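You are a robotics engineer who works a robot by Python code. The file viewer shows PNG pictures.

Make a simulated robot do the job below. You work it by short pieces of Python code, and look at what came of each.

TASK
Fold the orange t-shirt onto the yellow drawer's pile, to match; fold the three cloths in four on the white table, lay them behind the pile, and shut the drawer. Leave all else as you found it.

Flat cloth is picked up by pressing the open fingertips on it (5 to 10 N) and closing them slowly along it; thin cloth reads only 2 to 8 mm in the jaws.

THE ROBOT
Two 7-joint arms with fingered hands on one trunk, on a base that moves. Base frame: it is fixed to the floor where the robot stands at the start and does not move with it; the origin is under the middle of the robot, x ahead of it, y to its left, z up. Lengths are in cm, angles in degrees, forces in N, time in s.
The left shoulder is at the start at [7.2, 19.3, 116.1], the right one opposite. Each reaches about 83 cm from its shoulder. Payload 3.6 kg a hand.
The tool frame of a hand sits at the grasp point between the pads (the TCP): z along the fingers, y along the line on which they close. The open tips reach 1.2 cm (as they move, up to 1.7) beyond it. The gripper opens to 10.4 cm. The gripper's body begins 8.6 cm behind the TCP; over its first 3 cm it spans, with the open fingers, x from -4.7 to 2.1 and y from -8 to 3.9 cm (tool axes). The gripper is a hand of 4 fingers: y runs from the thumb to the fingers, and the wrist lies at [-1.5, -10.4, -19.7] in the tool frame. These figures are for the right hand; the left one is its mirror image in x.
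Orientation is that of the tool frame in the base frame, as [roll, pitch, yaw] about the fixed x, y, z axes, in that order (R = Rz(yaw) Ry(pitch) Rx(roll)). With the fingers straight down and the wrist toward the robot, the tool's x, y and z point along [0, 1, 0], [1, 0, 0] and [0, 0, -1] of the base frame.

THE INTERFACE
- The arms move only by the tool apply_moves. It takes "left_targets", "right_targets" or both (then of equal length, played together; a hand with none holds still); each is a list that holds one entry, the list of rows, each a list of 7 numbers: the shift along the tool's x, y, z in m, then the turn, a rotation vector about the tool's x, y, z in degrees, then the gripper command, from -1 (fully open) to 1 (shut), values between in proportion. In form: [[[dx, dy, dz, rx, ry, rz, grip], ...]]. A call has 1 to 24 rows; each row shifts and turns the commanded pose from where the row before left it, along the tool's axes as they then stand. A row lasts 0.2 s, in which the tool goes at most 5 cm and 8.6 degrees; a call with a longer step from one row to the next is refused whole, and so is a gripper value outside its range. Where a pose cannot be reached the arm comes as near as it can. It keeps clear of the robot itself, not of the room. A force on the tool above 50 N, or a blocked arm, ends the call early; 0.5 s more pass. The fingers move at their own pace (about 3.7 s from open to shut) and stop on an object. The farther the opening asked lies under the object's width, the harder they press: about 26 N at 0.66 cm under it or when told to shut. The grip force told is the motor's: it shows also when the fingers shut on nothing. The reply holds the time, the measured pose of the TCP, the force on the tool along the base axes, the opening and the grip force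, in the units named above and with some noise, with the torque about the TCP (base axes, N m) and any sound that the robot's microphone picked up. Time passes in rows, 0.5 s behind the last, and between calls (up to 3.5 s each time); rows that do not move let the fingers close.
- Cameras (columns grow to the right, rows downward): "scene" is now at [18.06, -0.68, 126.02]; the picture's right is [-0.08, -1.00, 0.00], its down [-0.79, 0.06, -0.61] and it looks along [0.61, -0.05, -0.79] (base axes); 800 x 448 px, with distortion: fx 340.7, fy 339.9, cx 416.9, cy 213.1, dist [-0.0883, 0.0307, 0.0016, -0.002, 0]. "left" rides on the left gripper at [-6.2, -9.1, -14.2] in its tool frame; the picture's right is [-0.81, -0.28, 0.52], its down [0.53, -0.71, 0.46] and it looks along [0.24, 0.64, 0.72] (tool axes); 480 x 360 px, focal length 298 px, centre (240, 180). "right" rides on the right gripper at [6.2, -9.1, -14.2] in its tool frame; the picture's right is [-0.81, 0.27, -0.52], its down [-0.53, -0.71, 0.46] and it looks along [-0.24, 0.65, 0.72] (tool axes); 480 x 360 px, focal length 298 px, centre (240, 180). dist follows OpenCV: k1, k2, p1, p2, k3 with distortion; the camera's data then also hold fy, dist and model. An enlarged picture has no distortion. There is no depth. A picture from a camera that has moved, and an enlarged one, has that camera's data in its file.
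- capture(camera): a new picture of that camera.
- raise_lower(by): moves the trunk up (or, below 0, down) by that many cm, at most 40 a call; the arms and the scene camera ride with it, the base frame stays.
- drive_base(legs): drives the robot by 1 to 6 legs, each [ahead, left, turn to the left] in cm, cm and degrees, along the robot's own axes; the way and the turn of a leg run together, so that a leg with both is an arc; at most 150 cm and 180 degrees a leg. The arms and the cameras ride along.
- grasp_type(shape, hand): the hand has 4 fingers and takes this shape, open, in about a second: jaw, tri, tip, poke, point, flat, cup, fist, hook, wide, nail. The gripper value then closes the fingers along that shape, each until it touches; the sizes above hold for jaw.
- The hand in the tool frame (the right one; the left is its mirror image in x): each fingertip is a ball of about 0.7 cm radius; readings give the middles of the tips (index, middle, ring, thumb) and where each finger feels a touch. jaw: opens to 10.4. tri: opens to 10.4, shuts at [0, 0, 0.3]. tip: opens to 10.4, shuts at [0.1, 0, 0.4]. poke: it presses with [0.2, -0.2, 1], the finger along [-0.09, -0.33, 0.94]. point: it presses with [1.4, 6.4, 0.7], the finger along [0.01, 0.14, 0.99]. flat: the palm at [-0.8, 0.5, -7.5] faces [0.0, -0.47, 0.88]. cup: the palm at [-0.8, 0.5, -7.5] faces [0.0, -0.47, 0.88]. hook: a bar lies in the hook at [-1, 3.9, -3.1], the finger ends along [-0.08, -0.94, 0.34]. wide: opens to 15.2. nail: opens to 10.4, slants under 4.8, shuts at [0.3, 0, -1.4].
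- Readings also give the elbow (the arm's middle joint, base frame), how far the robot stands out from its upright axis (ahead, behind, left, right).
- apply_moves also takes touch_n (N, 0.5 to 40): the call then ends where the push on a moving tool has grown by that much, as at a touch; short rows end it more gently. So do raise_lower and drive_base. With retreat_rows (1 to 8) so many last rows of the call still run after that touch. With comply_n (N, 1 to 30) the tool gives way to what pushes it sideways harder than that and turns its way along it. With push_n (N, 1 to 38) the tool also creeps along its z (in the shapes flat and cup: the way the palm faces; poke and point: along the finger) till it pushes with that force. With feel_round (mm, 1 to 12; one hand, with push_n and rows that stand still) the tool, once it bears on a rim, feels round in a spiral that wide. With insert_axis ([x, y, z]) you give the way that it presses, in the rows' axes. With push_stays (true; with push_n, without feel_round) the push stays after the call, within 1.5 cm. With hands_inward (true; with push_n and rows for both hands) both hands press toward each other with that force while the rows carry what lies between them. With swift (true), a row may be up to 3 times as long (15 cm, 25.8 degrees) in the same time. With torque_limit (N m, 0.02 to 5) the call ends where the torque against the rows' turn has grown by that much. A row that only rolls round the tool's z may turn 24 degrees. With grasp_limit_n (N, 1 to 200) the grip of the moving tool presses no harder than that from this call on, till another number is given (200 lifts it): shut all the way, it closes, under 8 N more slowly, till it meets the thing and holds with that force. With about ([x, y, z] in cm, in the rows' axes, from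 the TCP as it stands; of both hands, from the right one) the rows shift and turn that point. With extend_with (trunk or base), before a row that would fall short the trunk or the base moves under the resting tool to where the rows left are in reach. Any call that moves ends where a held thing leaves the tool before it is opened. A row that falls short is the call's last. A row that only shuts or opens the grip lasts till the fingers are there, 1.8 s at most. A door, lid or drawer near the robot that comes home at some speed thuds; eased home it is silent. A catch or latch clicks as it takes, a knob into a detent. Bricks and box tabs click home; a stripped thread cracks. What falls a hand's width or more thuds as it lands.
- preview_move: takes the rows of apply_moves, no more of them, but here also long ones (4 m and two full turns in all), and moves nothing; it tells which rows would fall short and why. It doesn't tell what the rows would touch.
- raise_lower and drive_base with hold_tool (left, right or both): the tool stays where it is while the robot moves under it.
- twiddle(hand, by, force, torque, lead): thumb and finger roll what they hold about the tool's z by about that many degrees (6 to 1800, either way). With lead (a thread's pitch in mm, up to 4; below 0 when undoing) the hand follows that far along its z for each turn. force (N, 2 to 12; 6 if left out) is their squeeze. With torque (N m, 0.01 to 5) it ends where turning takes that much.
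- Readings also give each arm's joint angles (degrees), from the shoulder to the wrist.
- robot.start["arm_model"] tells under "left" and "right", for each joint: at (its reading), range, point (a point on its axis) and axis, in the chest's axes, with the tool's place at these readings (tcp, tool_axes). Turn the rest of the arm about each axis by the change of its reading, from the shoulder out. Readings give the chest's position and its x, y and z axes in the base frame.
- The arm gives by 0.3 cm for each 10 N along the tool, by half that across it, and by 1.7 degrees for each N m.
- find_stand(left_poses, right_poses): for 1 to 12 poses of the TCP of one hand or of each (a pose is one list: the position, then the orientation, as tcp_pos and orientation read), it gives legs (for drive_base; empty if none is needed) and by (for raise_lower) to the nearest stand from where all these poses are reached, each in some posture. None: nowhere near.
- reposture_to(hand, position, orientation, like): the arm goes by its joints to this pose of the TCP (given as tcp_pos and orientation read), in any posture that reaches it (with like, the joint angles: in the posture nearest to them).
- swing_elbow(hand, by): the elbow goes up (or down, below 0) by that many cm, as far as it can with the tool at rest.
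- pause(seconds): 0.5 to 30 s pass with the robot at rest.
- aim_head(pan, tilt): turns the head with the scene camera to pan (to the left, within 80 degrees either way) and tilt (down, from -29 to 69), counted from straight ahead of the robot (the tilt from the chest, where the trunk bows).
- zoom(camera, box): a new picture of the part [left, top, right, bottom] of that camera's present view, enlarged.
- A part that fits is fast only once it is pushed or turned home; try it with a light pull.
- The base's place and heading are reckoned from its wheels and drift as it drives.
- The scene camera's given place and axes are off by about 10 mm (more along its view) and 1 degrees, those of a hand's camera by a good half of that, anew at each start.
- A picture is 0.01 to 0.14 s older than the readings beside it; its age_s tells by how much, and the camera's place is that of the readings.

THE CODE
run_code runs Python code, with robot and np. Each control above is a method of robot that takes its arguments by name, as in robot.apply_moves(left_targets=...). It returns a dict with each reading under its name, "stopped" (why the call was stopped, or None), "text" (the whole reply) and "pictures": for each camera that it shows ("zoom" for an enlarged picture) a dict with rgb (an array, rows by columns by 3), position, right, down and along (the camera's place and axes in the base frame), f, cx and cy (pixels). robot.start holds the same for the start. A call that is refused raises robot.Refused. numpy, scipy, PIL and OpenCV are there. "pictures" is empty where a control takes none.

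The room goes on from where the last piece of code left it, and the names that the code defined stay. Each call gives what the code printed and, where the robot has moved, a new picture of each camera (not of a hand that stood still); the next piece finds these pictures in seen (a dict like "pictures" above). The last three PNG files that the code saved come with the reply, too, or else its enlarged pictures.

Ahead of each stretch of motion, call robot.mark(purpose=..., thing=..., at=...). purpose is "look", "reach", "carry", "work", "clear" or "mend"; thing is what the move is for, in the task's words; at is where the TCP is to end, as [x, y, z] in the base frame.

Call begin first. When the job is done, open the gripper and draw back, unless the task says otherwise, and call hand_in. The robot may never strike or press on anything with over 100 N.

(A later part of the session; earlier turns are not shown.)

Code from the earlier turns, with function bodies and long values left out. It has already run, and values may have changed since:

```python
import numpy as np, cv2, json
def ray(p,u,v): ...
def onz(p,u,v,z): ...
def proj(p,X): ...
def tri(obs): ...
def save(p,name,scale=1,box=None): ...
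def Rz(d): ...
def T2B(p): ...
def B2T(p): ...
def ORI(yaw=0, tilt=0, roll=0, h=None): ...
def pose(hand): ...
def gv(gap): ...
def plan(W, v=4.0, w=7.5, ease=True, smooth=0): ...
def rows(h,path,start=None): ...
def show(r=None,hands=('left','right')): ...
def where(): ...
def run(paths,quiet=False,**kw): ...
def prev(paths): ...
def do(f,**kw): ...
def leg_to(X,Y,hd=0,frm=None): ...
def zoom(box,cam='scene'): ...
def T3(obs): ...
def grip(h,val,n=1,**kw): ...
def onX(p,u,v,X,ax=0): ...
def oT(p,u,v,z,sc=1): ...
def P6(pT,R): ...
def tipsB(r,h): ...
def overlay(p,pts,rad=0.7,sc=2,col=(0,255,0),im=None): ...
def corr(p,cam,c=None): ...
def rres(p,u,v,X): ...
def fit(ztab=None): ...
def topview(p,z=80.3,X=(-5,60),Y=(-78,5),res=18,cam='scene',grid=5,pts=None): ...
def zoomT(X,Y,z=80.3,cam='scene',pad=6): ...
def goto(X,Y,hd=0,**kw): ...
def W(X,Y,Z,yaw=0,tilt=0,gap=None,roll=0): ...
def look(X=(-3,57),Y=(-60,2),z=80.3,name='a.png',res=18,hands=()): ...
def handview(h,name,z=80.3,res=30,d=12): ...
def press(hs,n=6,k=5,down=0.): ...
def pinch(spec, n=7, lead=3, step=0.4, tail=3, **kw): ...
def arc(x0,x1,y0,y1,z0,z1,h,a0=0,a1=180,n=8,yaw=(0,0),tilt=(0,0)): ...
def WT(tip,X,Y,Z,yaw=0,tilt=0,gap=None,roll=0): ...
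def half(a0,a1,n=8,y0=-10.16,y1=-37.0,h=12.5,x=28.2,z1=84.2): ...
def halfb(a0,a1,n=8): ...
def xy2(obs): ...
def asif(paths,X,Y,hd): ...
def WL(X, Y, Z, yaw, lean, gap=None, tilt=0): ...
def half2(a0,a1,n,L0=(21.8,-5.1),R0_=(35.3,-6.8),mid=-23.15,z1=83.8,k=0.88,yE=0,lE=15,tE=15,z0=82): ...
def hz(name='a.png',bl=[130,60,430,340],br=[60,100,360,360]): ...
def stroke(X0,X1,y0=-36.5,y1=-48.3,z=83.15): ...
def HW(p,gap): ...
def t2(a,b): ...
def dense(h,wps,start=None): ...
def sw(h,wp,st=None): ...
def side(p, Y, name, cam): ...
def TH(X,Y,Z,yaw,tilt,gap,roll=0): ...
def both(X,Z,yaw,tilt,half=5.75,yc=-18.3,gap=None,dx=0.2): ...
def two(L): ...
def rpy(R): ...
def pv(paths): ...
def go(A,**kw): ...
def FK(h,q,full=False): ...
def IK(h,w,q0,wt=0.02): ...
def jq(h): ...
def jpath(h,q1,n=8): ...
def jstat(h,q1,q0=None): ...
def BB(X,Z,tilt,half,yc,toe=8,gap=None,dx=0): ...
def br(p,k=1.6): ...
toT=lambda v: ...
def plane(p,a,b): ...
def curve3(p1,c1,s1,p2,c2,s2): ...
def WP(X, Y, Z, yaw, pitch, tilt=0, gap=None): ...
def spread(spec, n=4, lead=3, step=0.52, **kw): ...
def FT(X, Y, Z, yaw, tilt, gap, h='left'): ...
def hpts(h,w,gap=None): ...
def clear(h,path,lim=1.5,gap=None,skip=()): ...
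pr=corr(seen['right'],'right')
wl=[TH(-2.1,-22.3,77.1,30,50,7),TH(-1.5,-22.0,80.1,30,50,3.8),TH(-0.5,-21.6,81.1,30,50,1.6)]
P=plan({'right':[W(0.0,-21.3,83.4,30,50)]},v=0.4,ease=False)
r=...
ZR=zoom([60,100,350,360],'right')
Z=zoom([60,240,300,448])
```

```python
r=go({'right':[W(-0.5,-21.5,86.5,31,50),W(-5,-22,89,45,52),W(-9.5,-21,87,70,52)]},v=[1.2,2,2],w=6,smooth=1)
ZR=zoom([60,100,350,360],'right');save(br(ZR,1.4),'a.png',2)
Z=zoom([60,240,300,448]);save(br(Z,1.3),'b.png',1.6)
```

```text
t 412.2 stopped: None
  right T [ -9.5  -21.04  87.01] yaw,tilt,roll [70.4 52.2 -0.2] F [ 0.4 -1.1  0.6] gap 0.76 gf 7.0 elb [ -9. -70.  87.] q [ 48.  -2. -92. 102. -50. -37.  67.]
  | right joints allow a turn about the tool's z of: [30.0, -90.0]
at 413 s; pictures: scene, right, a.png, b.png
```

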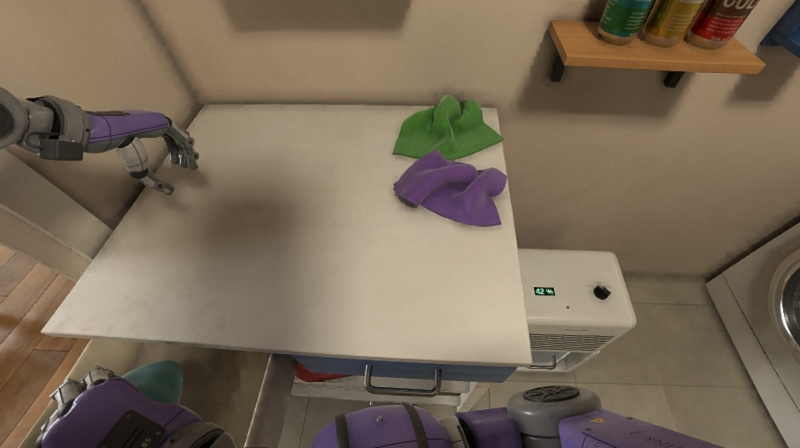

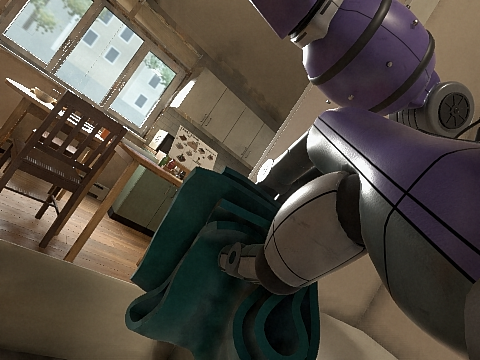

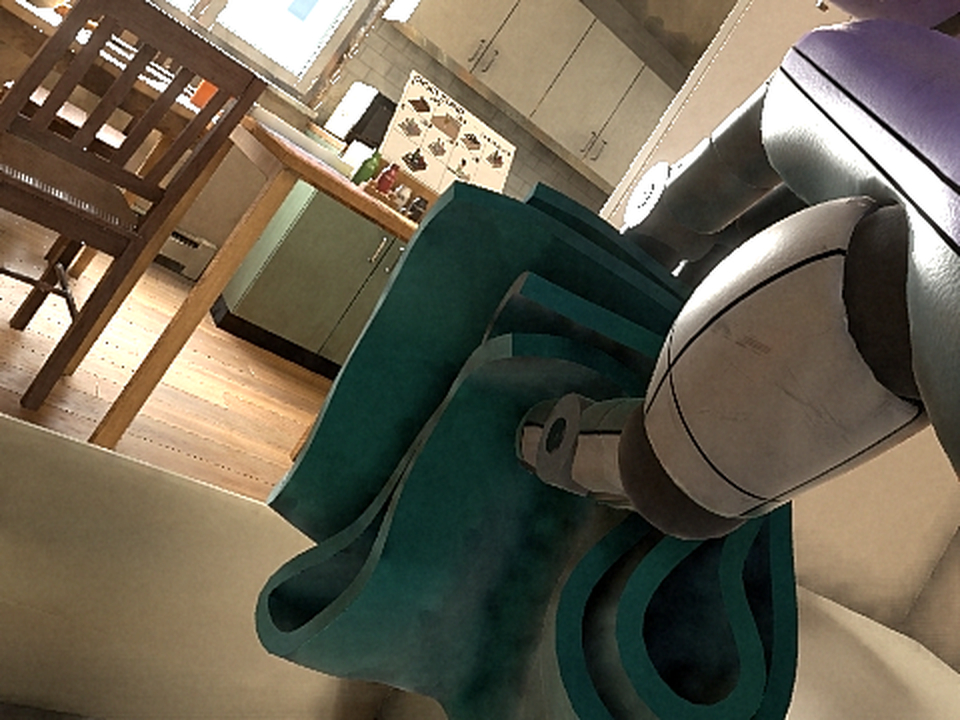

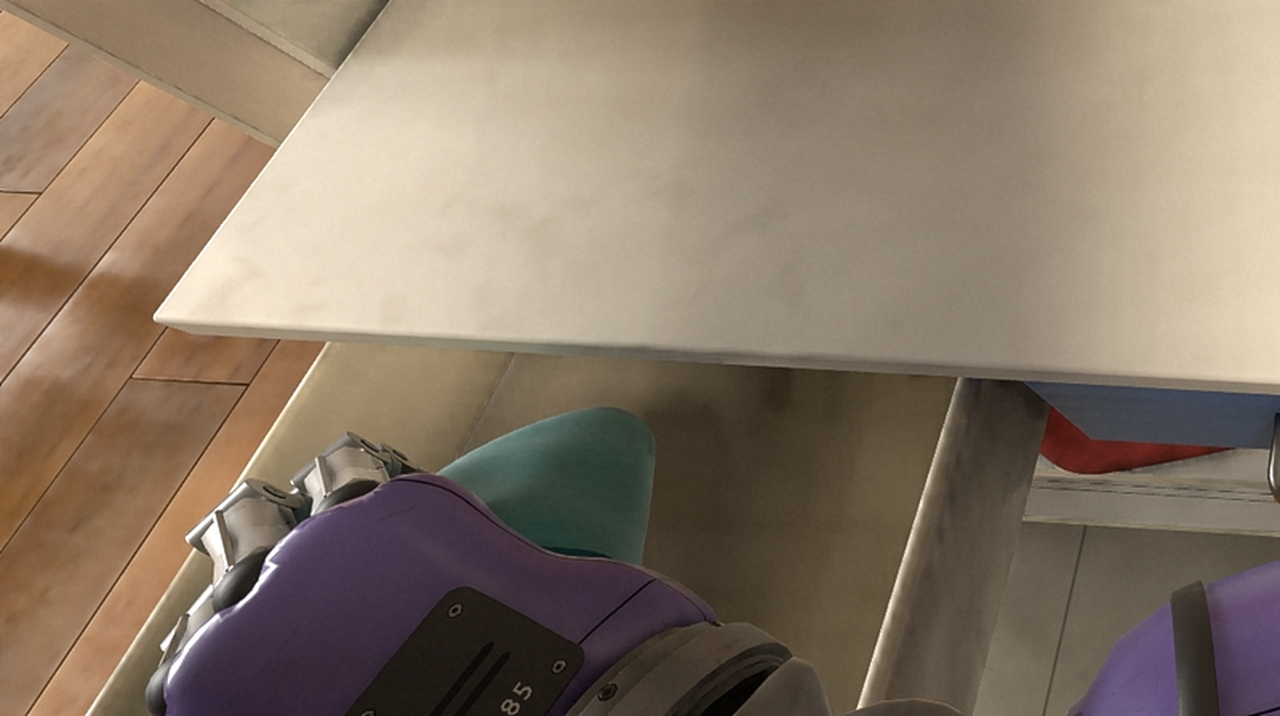

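```python
r=do(robot.aim_head,pan=50,tilt=68)
r=do(robot.swing_elbow,hand='right',by=12);show(r,['right'])
wl=[W(-9.5,-17,79,84,44),W(-9.3,-15.8,74,88,36)]
P=plan({'right':wl+[W(-9.2,-17.8,69.8,89,24),W(-9,-19.8,66.6,89,12)]},v=1.8,w=5,smooth=1);print(clear('right',P['right'],2.5),pv(P))
r=go({'right':wl},v=2,w=5,smooth=1)
Z=zoom([250,120,600,400]);save(br(Z,1.3),'b.png',1.6)
```

```text
t 416.9 stopped: None
  right T [ -9.47 -21.05  87.03] yaw,tilt,roll [70.2 52.3  0.2] F [ 0.  -1.   0.7] gap 0.36 gf 7.3 elb [  4. -62.  99.] q [  87.  -15. -123.  102.  -41.  -69.  105.]
{('wrist', 'blue'): (2.0, 11), ('cam', 'wallR'): (2.2, 14), ('th', 'floor'): (1.6, 14), ('base', 'wallR'): (2.4, 14), ('f', 'floor'): (1.9, 14)} every row is in reach
t 419.5 stopped: None
  right T [ -9.3  -15.85  73.99] yaw,tilt,roll [87.7 36.1  0. ] F [ 0.1 -1.3  0.7] gap 0.2 gf 7.1 elb [ -2. -62.  94.] q [  70.  -15. -109.   70.  -38.  -20.   89.]
  | right joints allow a turn about the tool's z of: [50.0, -60.0]
at 420 s; pictures: scene, right, b.png
```

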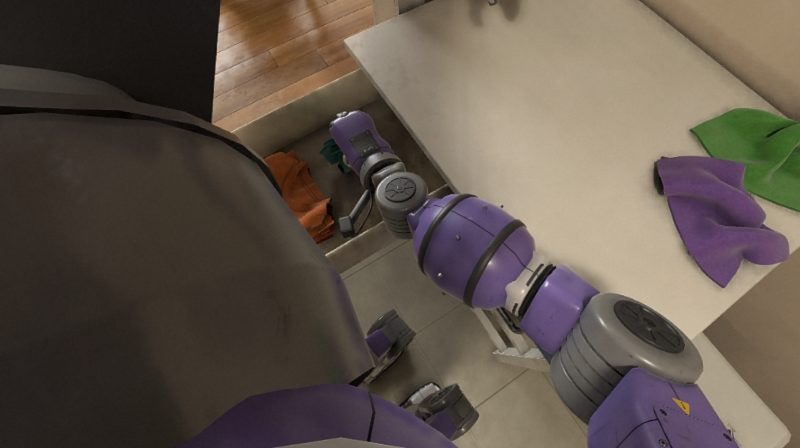

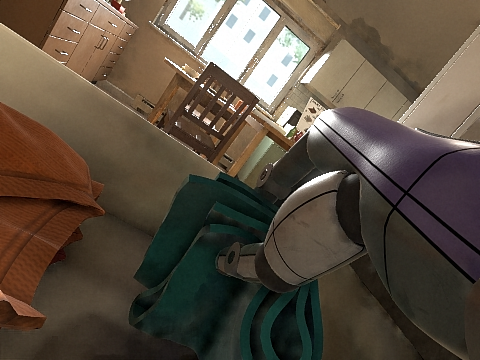

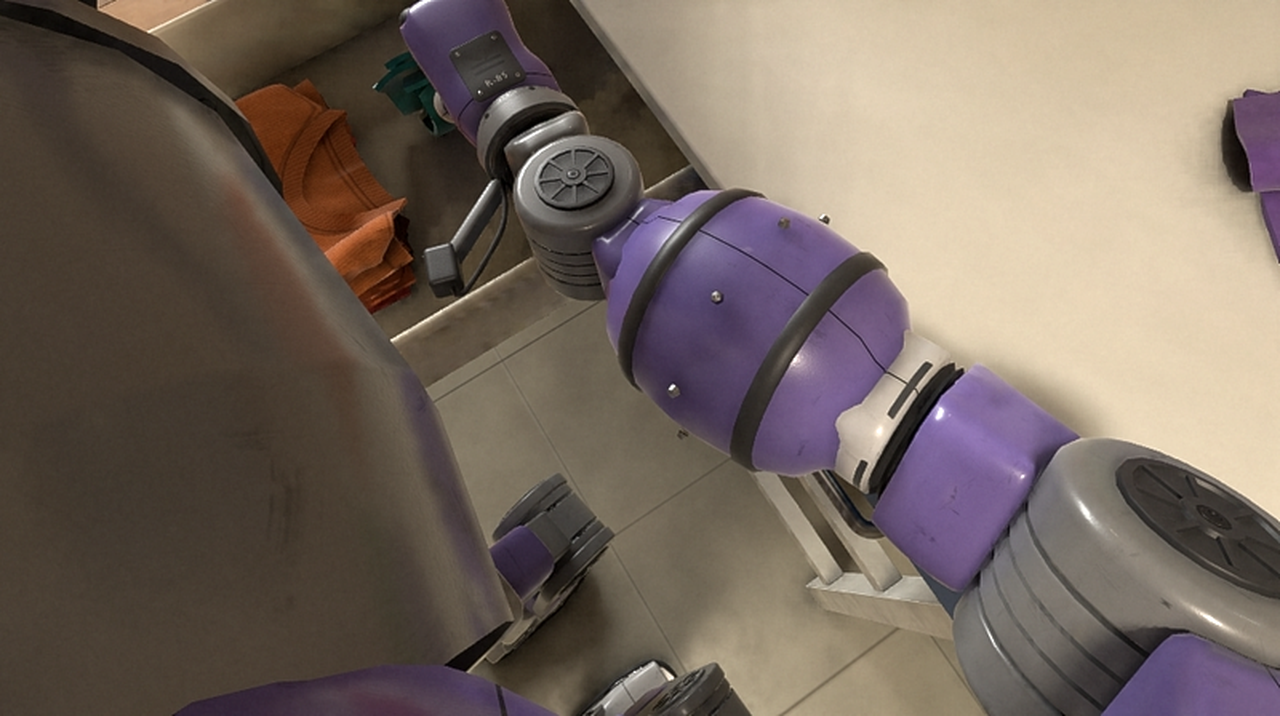

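```python
wl=[W(-9.2,-18.2,71,89,27),W(-9,-20.6,66.9,89,12)]
P=plan({'right':wl},v=1.3,w=4,smooth=1);print(clear('right',P['right'],2.5))
r=go({'right':wl},v=1.3,w=4,smooth=1,touch_n=8)
Z=zoom([270,80,450,260]);save(br(Z,1.6),'b.png',1.6)
ZR=zoom([60,100,360,360],'right');save(br(ZR,1.4),'a.png',2)
```

```text
{('wrist', 'blue'): (2.2, 3), ('base', 'wallR'): (1.8, 8), ('th', 'floor'): (1.9, 8), ('cam', 'wallR'): (2.4, 8), ('f', 'floor'): (2.2, 8)}
t 423.8 stopped: None
  right T [ -8.99 -20.55  67.01] yaw,tilt,roll [89.2 11.8 -0.2] F [ 0.2 -0.5  2.2] gap 0.02 gf 6.6 elb [  0. -59.  98.] q [  82.  -23. -124.   67.   14.  -25.   64.]
  | right joints allow a turn about the tool's z of: [40.0, -10.0]
at 424 s; pictures: scene, right, b.png, a.png
```

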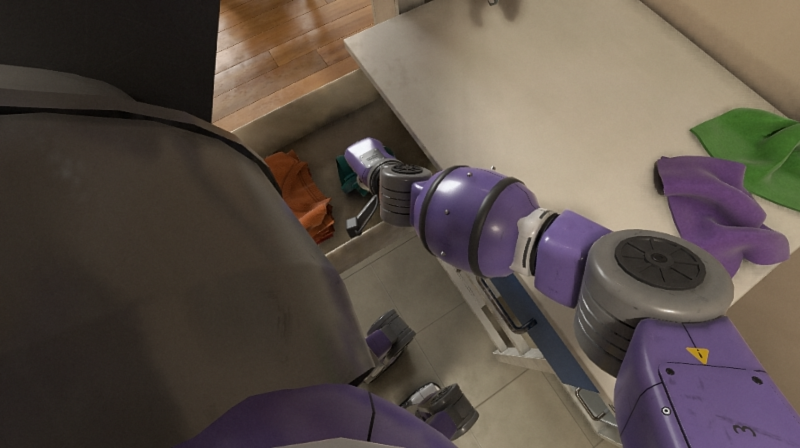

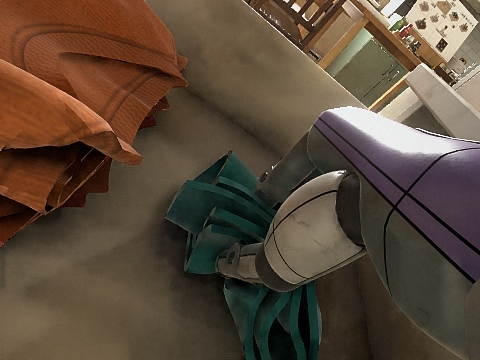

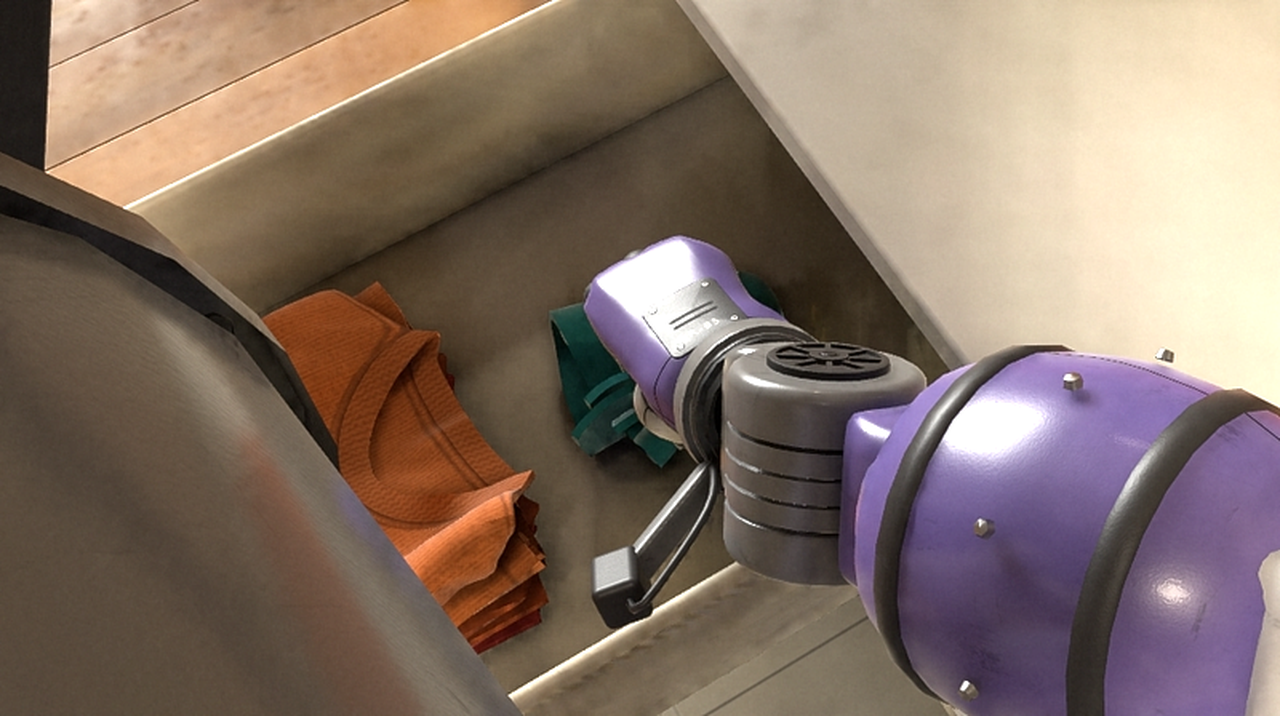

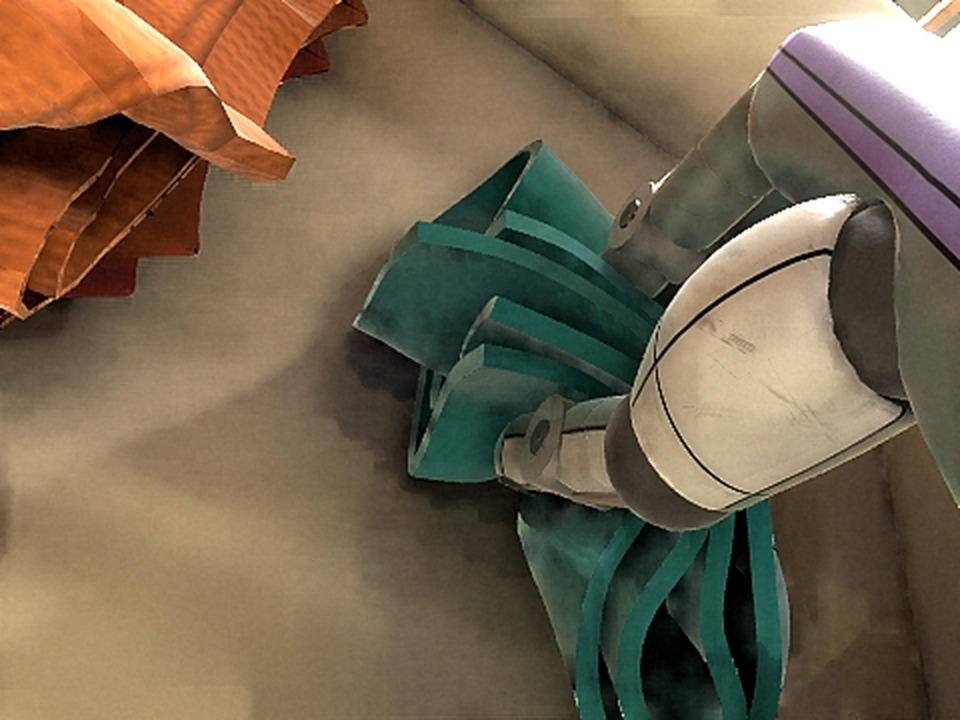

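```python
robot.mark(purpose='clear',thing='teal cloth',at=T2B([-8,-24,84]).tolist())
wl=[W(-9,-21.4,67.1,89,6,2.8),W(-9,-22.9,67.5,89,-1,4.6),W(-9,-22.6,71,89,0,4.6)]
P=plan({'right':wl},v=[0.15,0.4,1.2],w=4,ease=False);print(len(P['right']),clear('right',P['right'],2.5))
r=go({'right':wl},v=[0.15,0.4,1.2],w=4,ease=False)
ZR=zoom([60,100,360,360],'right');save(br(ZR,1.4),'a.png',2)
Z=zoom([270,80,450,260]);save(br(Z,1.6),'b.png',1.6)
```

```text
13 {('th', 'floor'): (2.1, 3), ('base', 'wallR'): (2.0, 0), ('f', 'floor'): (2.3, 0)}
t 426.7 stopped: None
  right T [ -8.98 -22.73  70.9 ] yaw,tilt,roll [89.1  0.   0.2] F [ 0.6 -0.6  0.3] gap 4.58 gf 0.1 elb [  1. -60.  98.] q [  81.  -20. -109.   75.   37.  -45.   34.]
  | right joints allow a turn about the tool's z of: [40.0, -20.0]
at 427 s; pictures: scene, right, a.png, b.png
```

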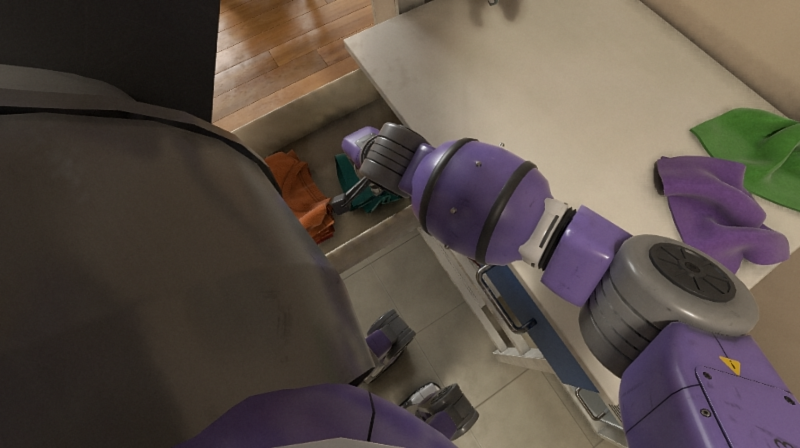

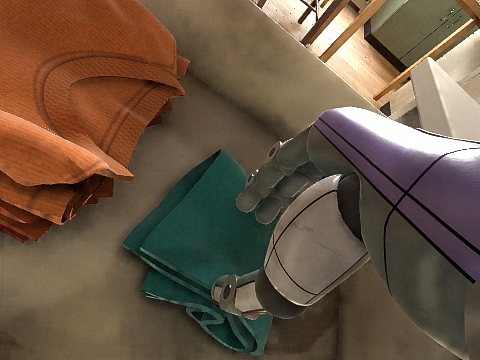

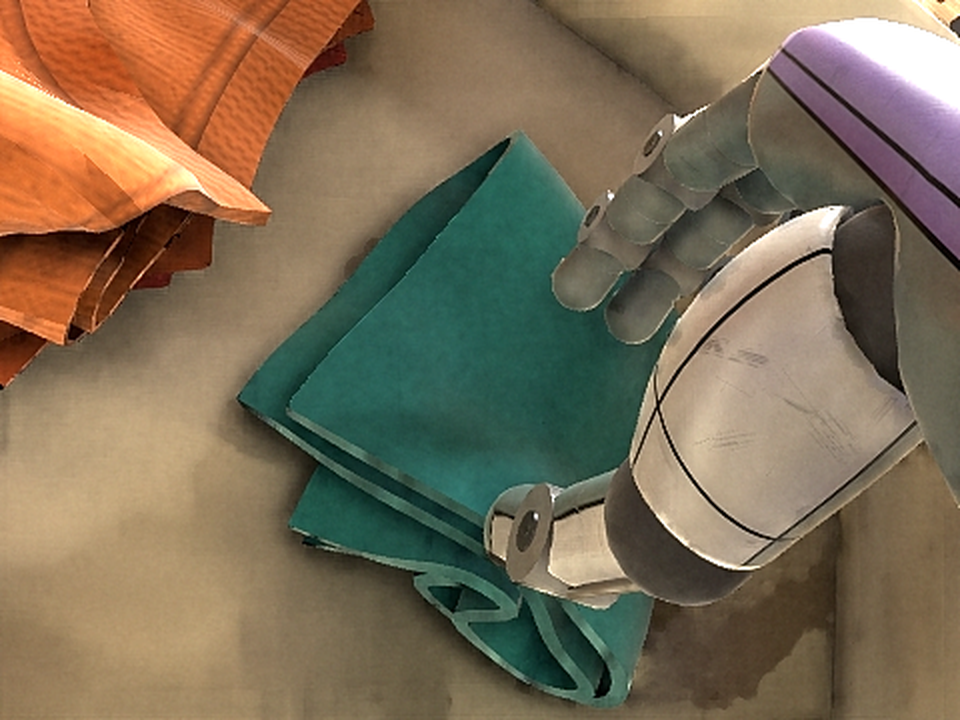

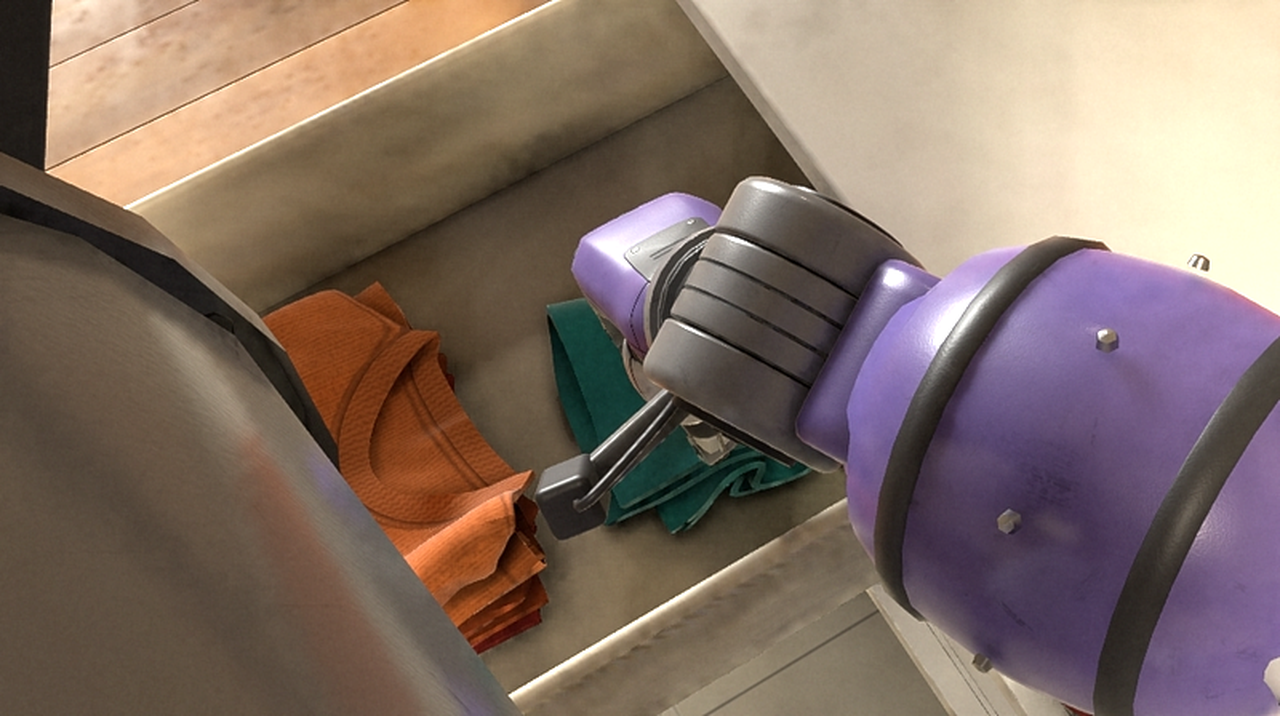

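```python
q=corr(Z,'scene');qr=corr(ZR,'right');s=1.6
for nm,a,b in [('top far-left corner',(548,304),(519,131)),('layer2 corner',(609,524),(238,399)),('layer3 corner',(674,531),(289,526)),('pleat tip',(731,493),(415,577))]:
    print(nm,T3([(q,a[0]/s,a[1]/s),(qr,b[0]/2,b[1]/2)]))
print('fold end',oT(qr,620,705,65,2))
pr=robot.capture(camera='right')['pictures']['right']
a=topview(pr,65,(-20,8),(-34,-4),28,cam='right',grid=2);save(np.clip(a*1.5,0,255).astype(np.uint8),'a.png')
ZR2=zoom([130,250,290,360],'right');save(br(ZR2,1.5),'b.png',2.4)
```

```text
top far-left corner (array([-11.41, -12.35,  66.48]), [0.06, 0.06])
layer2 corner (array([-14.34, -21.76,  59.62]), [0.03, 0.03])
layer3 corner (array([-11.73, -25.22,  62.62]), [0.0, 0.0])
pleat tip (array([ -8.27, -25.21,  63.28]), [0.04, 0.04])
fold end [ -2.36 -26.26  65.  ]
at 427 s; pictures: a.png, b.png
```

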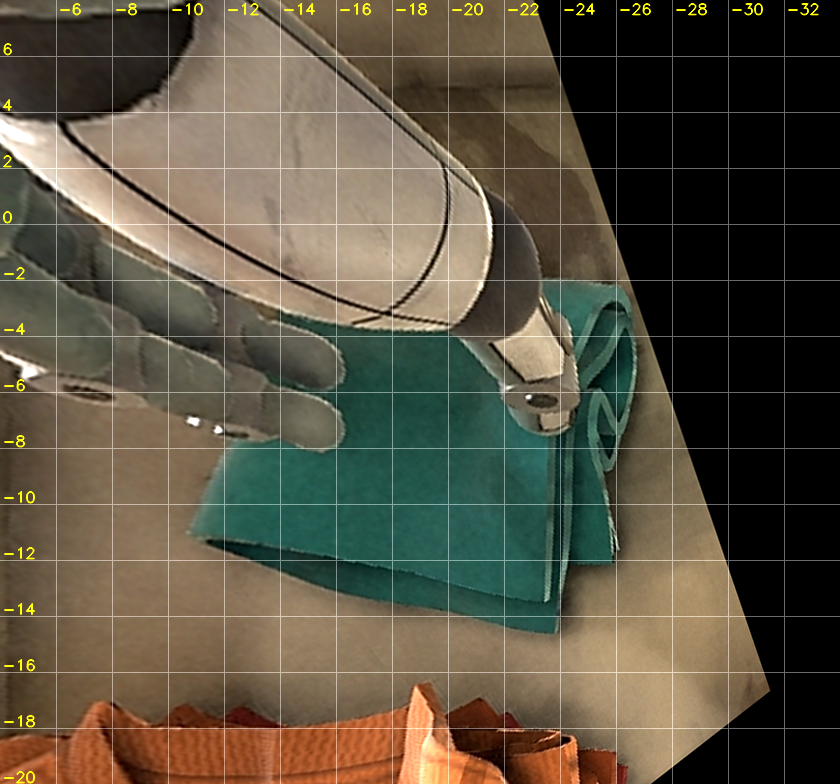

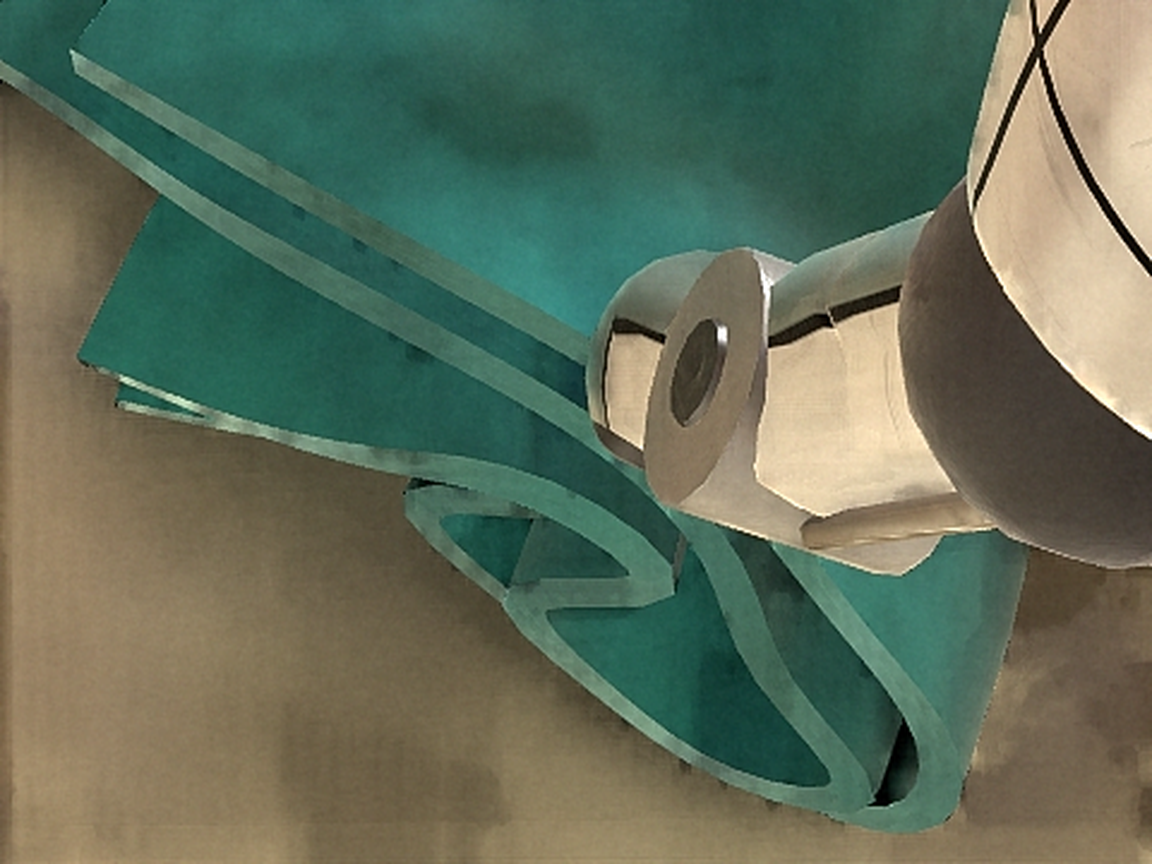

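```python
for yw in (20,30,40):
    g0=5.4 if yw<35 else 6.2
    w1=TH(-10.4,-25,65.5,yw,8,g0);w0=TH(-10.4,-25,68,yw,8,g0)
    P=plan({'right':[w0,w1]},v=[1.5,0.8]);print(yw,len(P['right']),clear('right',P['right'],2.5),pv(P)[:200],sw('right',[w1]),[np.round(c,1).tolist() for n,c,_ in hpts('right',w1) if n=='f'])
```

```text
20 14 {('th', 'floor'): (1.0, 13), ('base', 'wallR'): (2.1, 13), ('f', 'floor'): (1.8, 13)} right hand would fall short: row 8, 9, 10, 11, 13 (row 8: the arm would meet the robot's body; short by 0.3 cm and 6.0 degrees; no clear posture reaches the last pose from here; it does with the base  [55.9] [[-4.2, -22.1, 66.3], [-3.6, -23.7, 66.3], [-3.1, -25.3, 66.7]]
30 13 {('th', 'floor'): (1.0, 12), ('base', 'wallR'): (1.8, 12), ('f', 'floor'): (1.8, 12)} right hand would fall short: row 8, 9, 10, 11, 12, 13 (row 8: the arm would meet the robot's body; short by 0.2 cm and 4.0 degrees; no clear posture reaches the last pose from here; it does with the b [54.7] [[-4.8, -21.1, 66.3], [-4.0, -22.6, 66.3], [-3.2, -24.1, 66.7]]
40 12 {('th', 'floor'): (1.0, 11), ('base', 'wallR'): (1.7, 11), ('f', 'floor'): (1.9, 11)} right hand would fall short: row 8, 11 (row 8: the arm would meet the robot's body; short by 0.3 cm and 4.0 degrees; the last pose is in reach with the trunk moved by -5.0 cm; with extend_with the rob [54.0] [[-5.0, -19.7, 66.4], [-3.9, -21.0, 66.4], [-2.8, -22.3, 66.8]]
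at 427 s; pictures: scene
```

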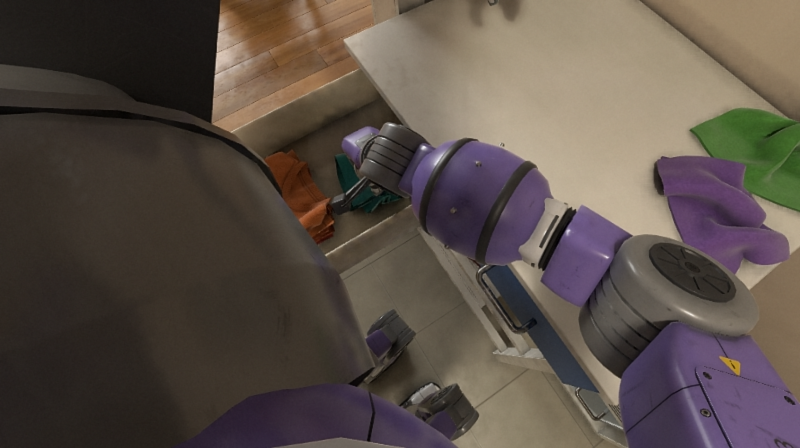

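```python
for yw in (-10,0,10):
    w1=TH(-10.4,-25,65.5,yw,8,5.3);w0=TH(-10.4,-25,69,yw,8,5.3)
    wl=[W(-3,-20,86,yw-8,3,5.3),W(-8,-23,78,yw,8,5.3),w0,w1]
    P=plan({'left':wl},v=[4,3,2.5,0.8],smooth=1);print(yw,len(P['left']),clear('left',P['left'],2.5),pv(P)[:260],sw('left',wl),[np.round(c,1).tolist() for n,c,_ in hpts('left',w1) if n=='f'])
for yw in (45,50,55):
    w1=TH(-10.4,-25,65.5,yw,8,6.5);w0=TH(-10.4,-25,68,yw,8,6.5)
    P=plan({'right':[w0,w1]},v=[1.5,0.8]);print(yw,len(P['right']),pv(P)[:200],[np.round(c,1).tolist() for n,c,_ in hpts('right',w1) if n=='f'])
```

```text
-10 19 {('f', 'top'): (1.6, 8), ('fJ', 'top'): (1.9, 11), ('th', 'floor'): (1.0, 18), ('f', 'floor'): (1.8, 18)} every row is in reach [27.4, 27.5, 32.8, 35.9] [[-3.9, -26.8, 66.3], [-3.6, -25.1, 66.3], [-3.4, -23.4, 66.7]]
0 19 {('f', 'top'): (1.7, 8), ('fJ', 'top'): (2.3, 12), ('th', 'floor'): (1.0, 18), ('f', 'floor'): (1.8, 18)} every row is in reach [25.6, 26.0, 32.0, 35.2] [[-3.7, -25.6, 66.3], [-3.7, -23.9, 66.3], [-3.8, -22.2, 66.7]]
10 19 {('f', 'top'): (1.7, 8), ('fJ', 'top'): (2.3, 12), ('th', 'floor'): (1.0, 18), ('f', 'floor'): (1.8, 18)} left hand would fall short: row 8 (row 8: joint 4 at its end (1 is at the shoulder); short by 2.0 cm and 2.0 degrees; another posture of the arm reaches the last pose; with extend_with the robot looks for a place from which the rows are in reach) [23.9, 24.6, 31.3, 34.5] [[-3.7, -24.4, 66.3], [-4.0, -22.8, 66.3], [-4.3, -21.1, 66.7]]
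45 11 right hand would fall short: row 10, 11 (row 10: the arm would meet the robot's body; short by 0.6 cm and 0.0 degrees; the last pose is in reach with the trunk moved by -5.0 cm; with extend_with the r [[-5.2, -19.0, 66.5], [-4.0, -20.2, 66.5], [-2.9, -21.4, 66.9]]
50 10 every row is in reach [[-5.8, -18.6, 66.5], [-4.5, -19.7, 66.5], [-3.2, -20.8, 66.9]]
55 10 every row is in reach [[-6.4, -18.2, 66.5], [-5.0, -19.2, 66.5], [-3.6, -20.2, 66.9]]
at 427 s; pictures: scene
```

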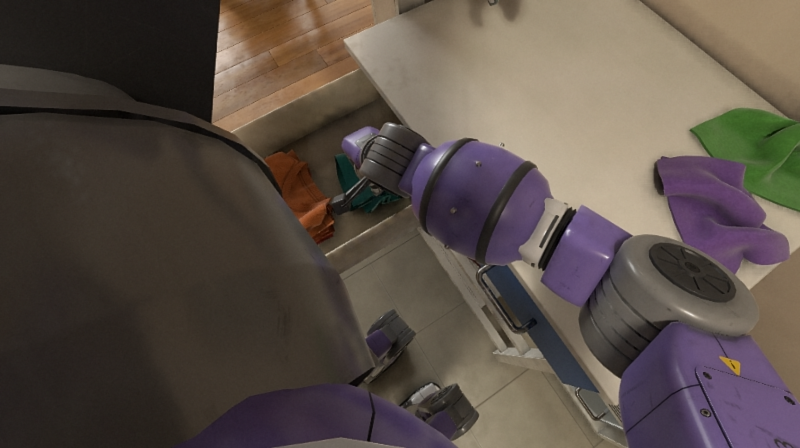

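```python
robot.mark(purpose='mend',thing='teal cloth',at=T2B([-7,-25,66.2]).tolist())
A={'right':[W(-9,-23,84,88,0),W(0,-38,89,65,3),W(14,-58,90,32,3,3.8),W(21,-66.5,89,10,2,3.8),W(21,-66.5,89,10,2)],
   'left':[W(20,-18,92,-12,2),W(14,-18.5,91,-11,2,4.5),W(-3,-20,86.5,-9,3,5.3),W(-8.3,-23,78,-2,8,5.3),TH(-10.6,-25,68.5,0,8,5.3)]}
P=plan(A,v=[4,4.2,4.2,3.5,2.5],smooth=1);print(len(P['left']),clear('left',P['left'],2),clear('right',P['right'],2))
r=go(A,v=[4,4.2,4.2,3.5,2.5],smooth=1)
Z=zoom([270,80,450,260]);save(br(Z,1.6),'b.png',1.6)
p=handview('left','a.png',z=64.8,res=30,d=11)
```

```text
22 {} {}
t 431.7 stopped: None
  right T [ 20.97 -66.44  89.11] yaw,tilt,roll [9.9 2.1 0. ] F [ 0.4 -0.8  0.3] gap 3.9 gf 0.1 elb [  1. -97. 104.] q [ 79.  54. -61. 130.  34. -84.  65.]
  left T [ -7.24 -24.96  69.14] yaw,tilt,roll [-0.1  8.3 -0. ] F [-0.1  0.4 -0.1] gap 5.24 gf 0.0 elb [-24.  -7. 111.] q [  88.   80. -142.  126.  -50.  -53.  125.]
  | left joints allow a turn about the tool's z of: [40.0, -120.0]
  | right joints allow a turn about the tool's z of: [100.0, -230.0]
at 432 s; pictures: scene, right, left, b.png, a.png
```

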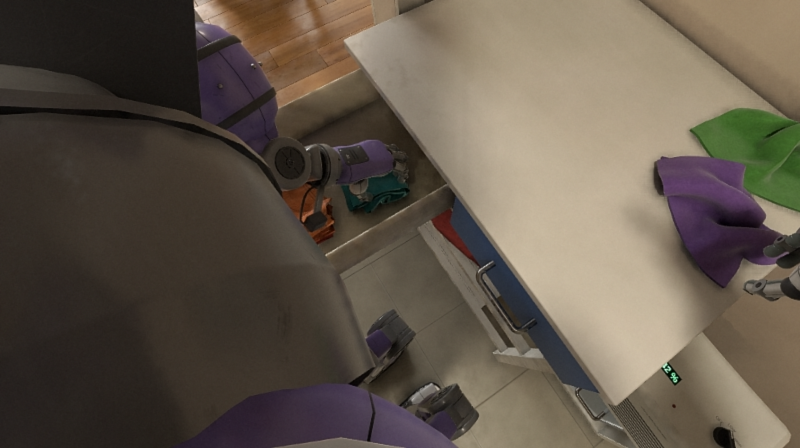

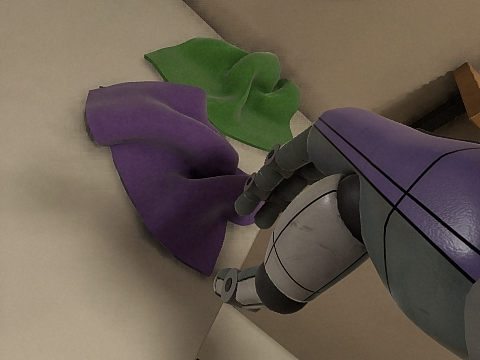

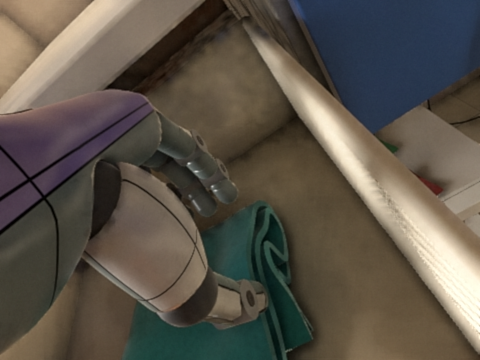

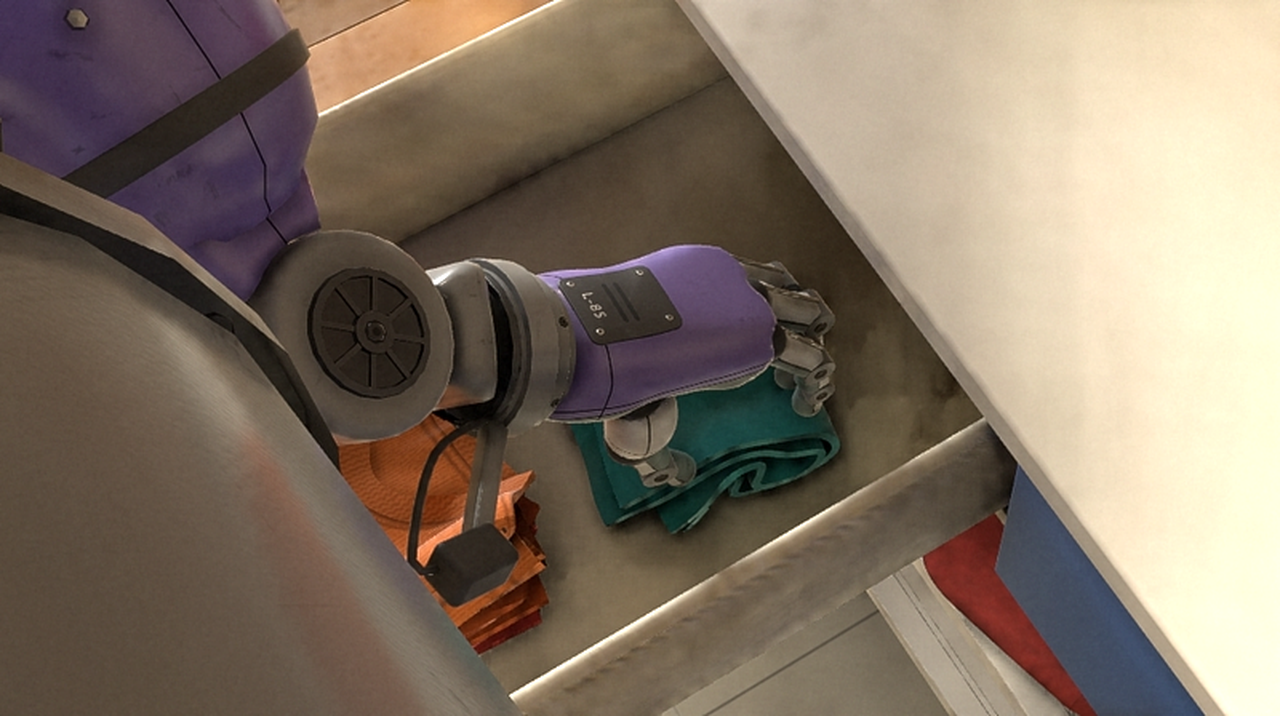

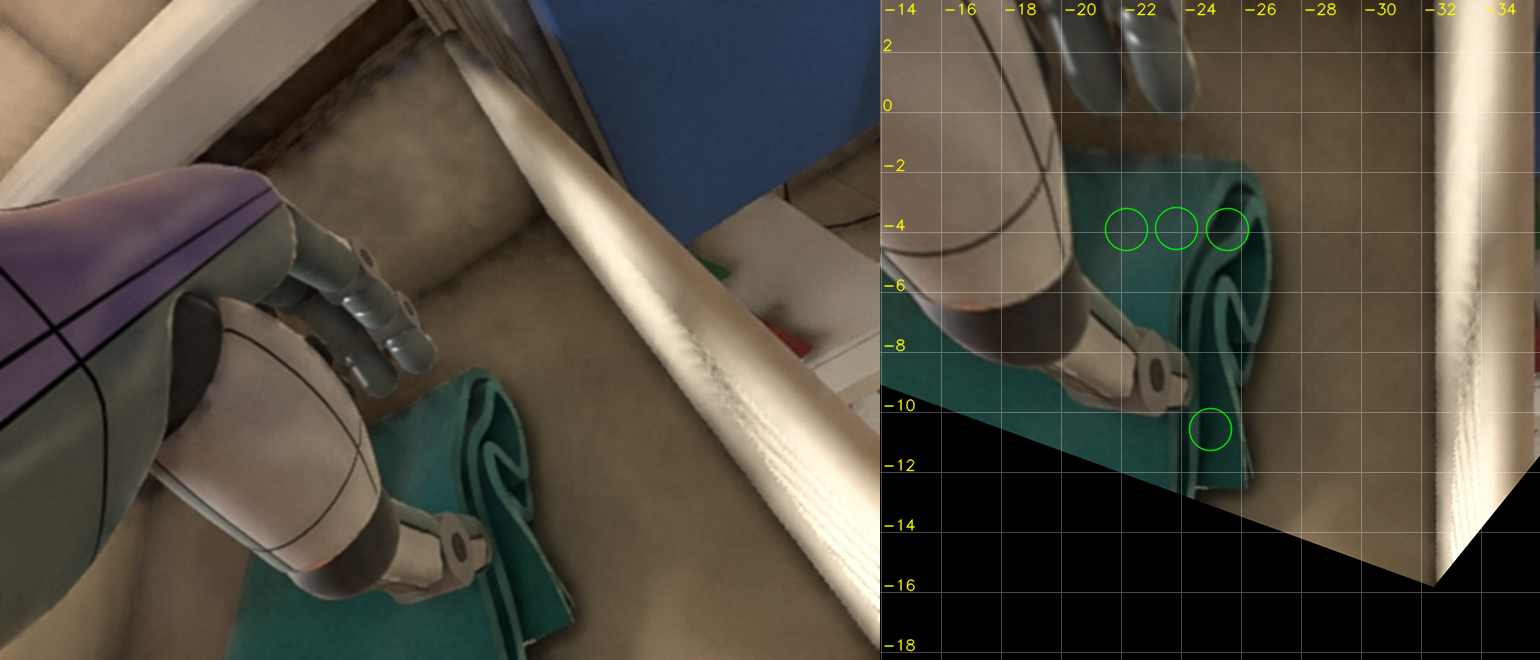

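```python
r=go({'left':[TH(-11,-25.4,65.8,4,7,5.5)]},v=1.0)
r=spread({'left':(5.5,8.6,0.5)},n=4,lead=5,step=0.35)
Z=zoom([270,80,450,260]);save(br(Z,1.6),'b.png',1.6)
p=handview('left','a.png',z=64.8,res=30,d=11)
```

```text
t 433.1 stopped: None
  left T [ -7.56 -25.12  66.5 ] yaw,tilt,roll [3.9 7.1 0.3] F [-0.3 -0.1  0.5] gap 5.4 gf 0.0 elb [-23.  -8. 108.] q [  74.   76. -130.  122.  -46.  -57.  126.]
  | left joints allow a turn about the tool's z of: [50.0, -130.0]
t 436.4 stopped: None
  left T [ -9.01 -25.2   65.55] yaw,tilt,roll [ 3.9  6.9 -0.1] F [0.1 0.2 1.2] gap 8.84 gf 0.2 elb [-23.  -8. 107.] q [  71.   74. -130.  120.  -49.  -58.  129.]
  | left joints allow a turn about the tool's z of: [50.0, -130.0]
at 436 s; pictures: scene, left, b.png, a.png
```

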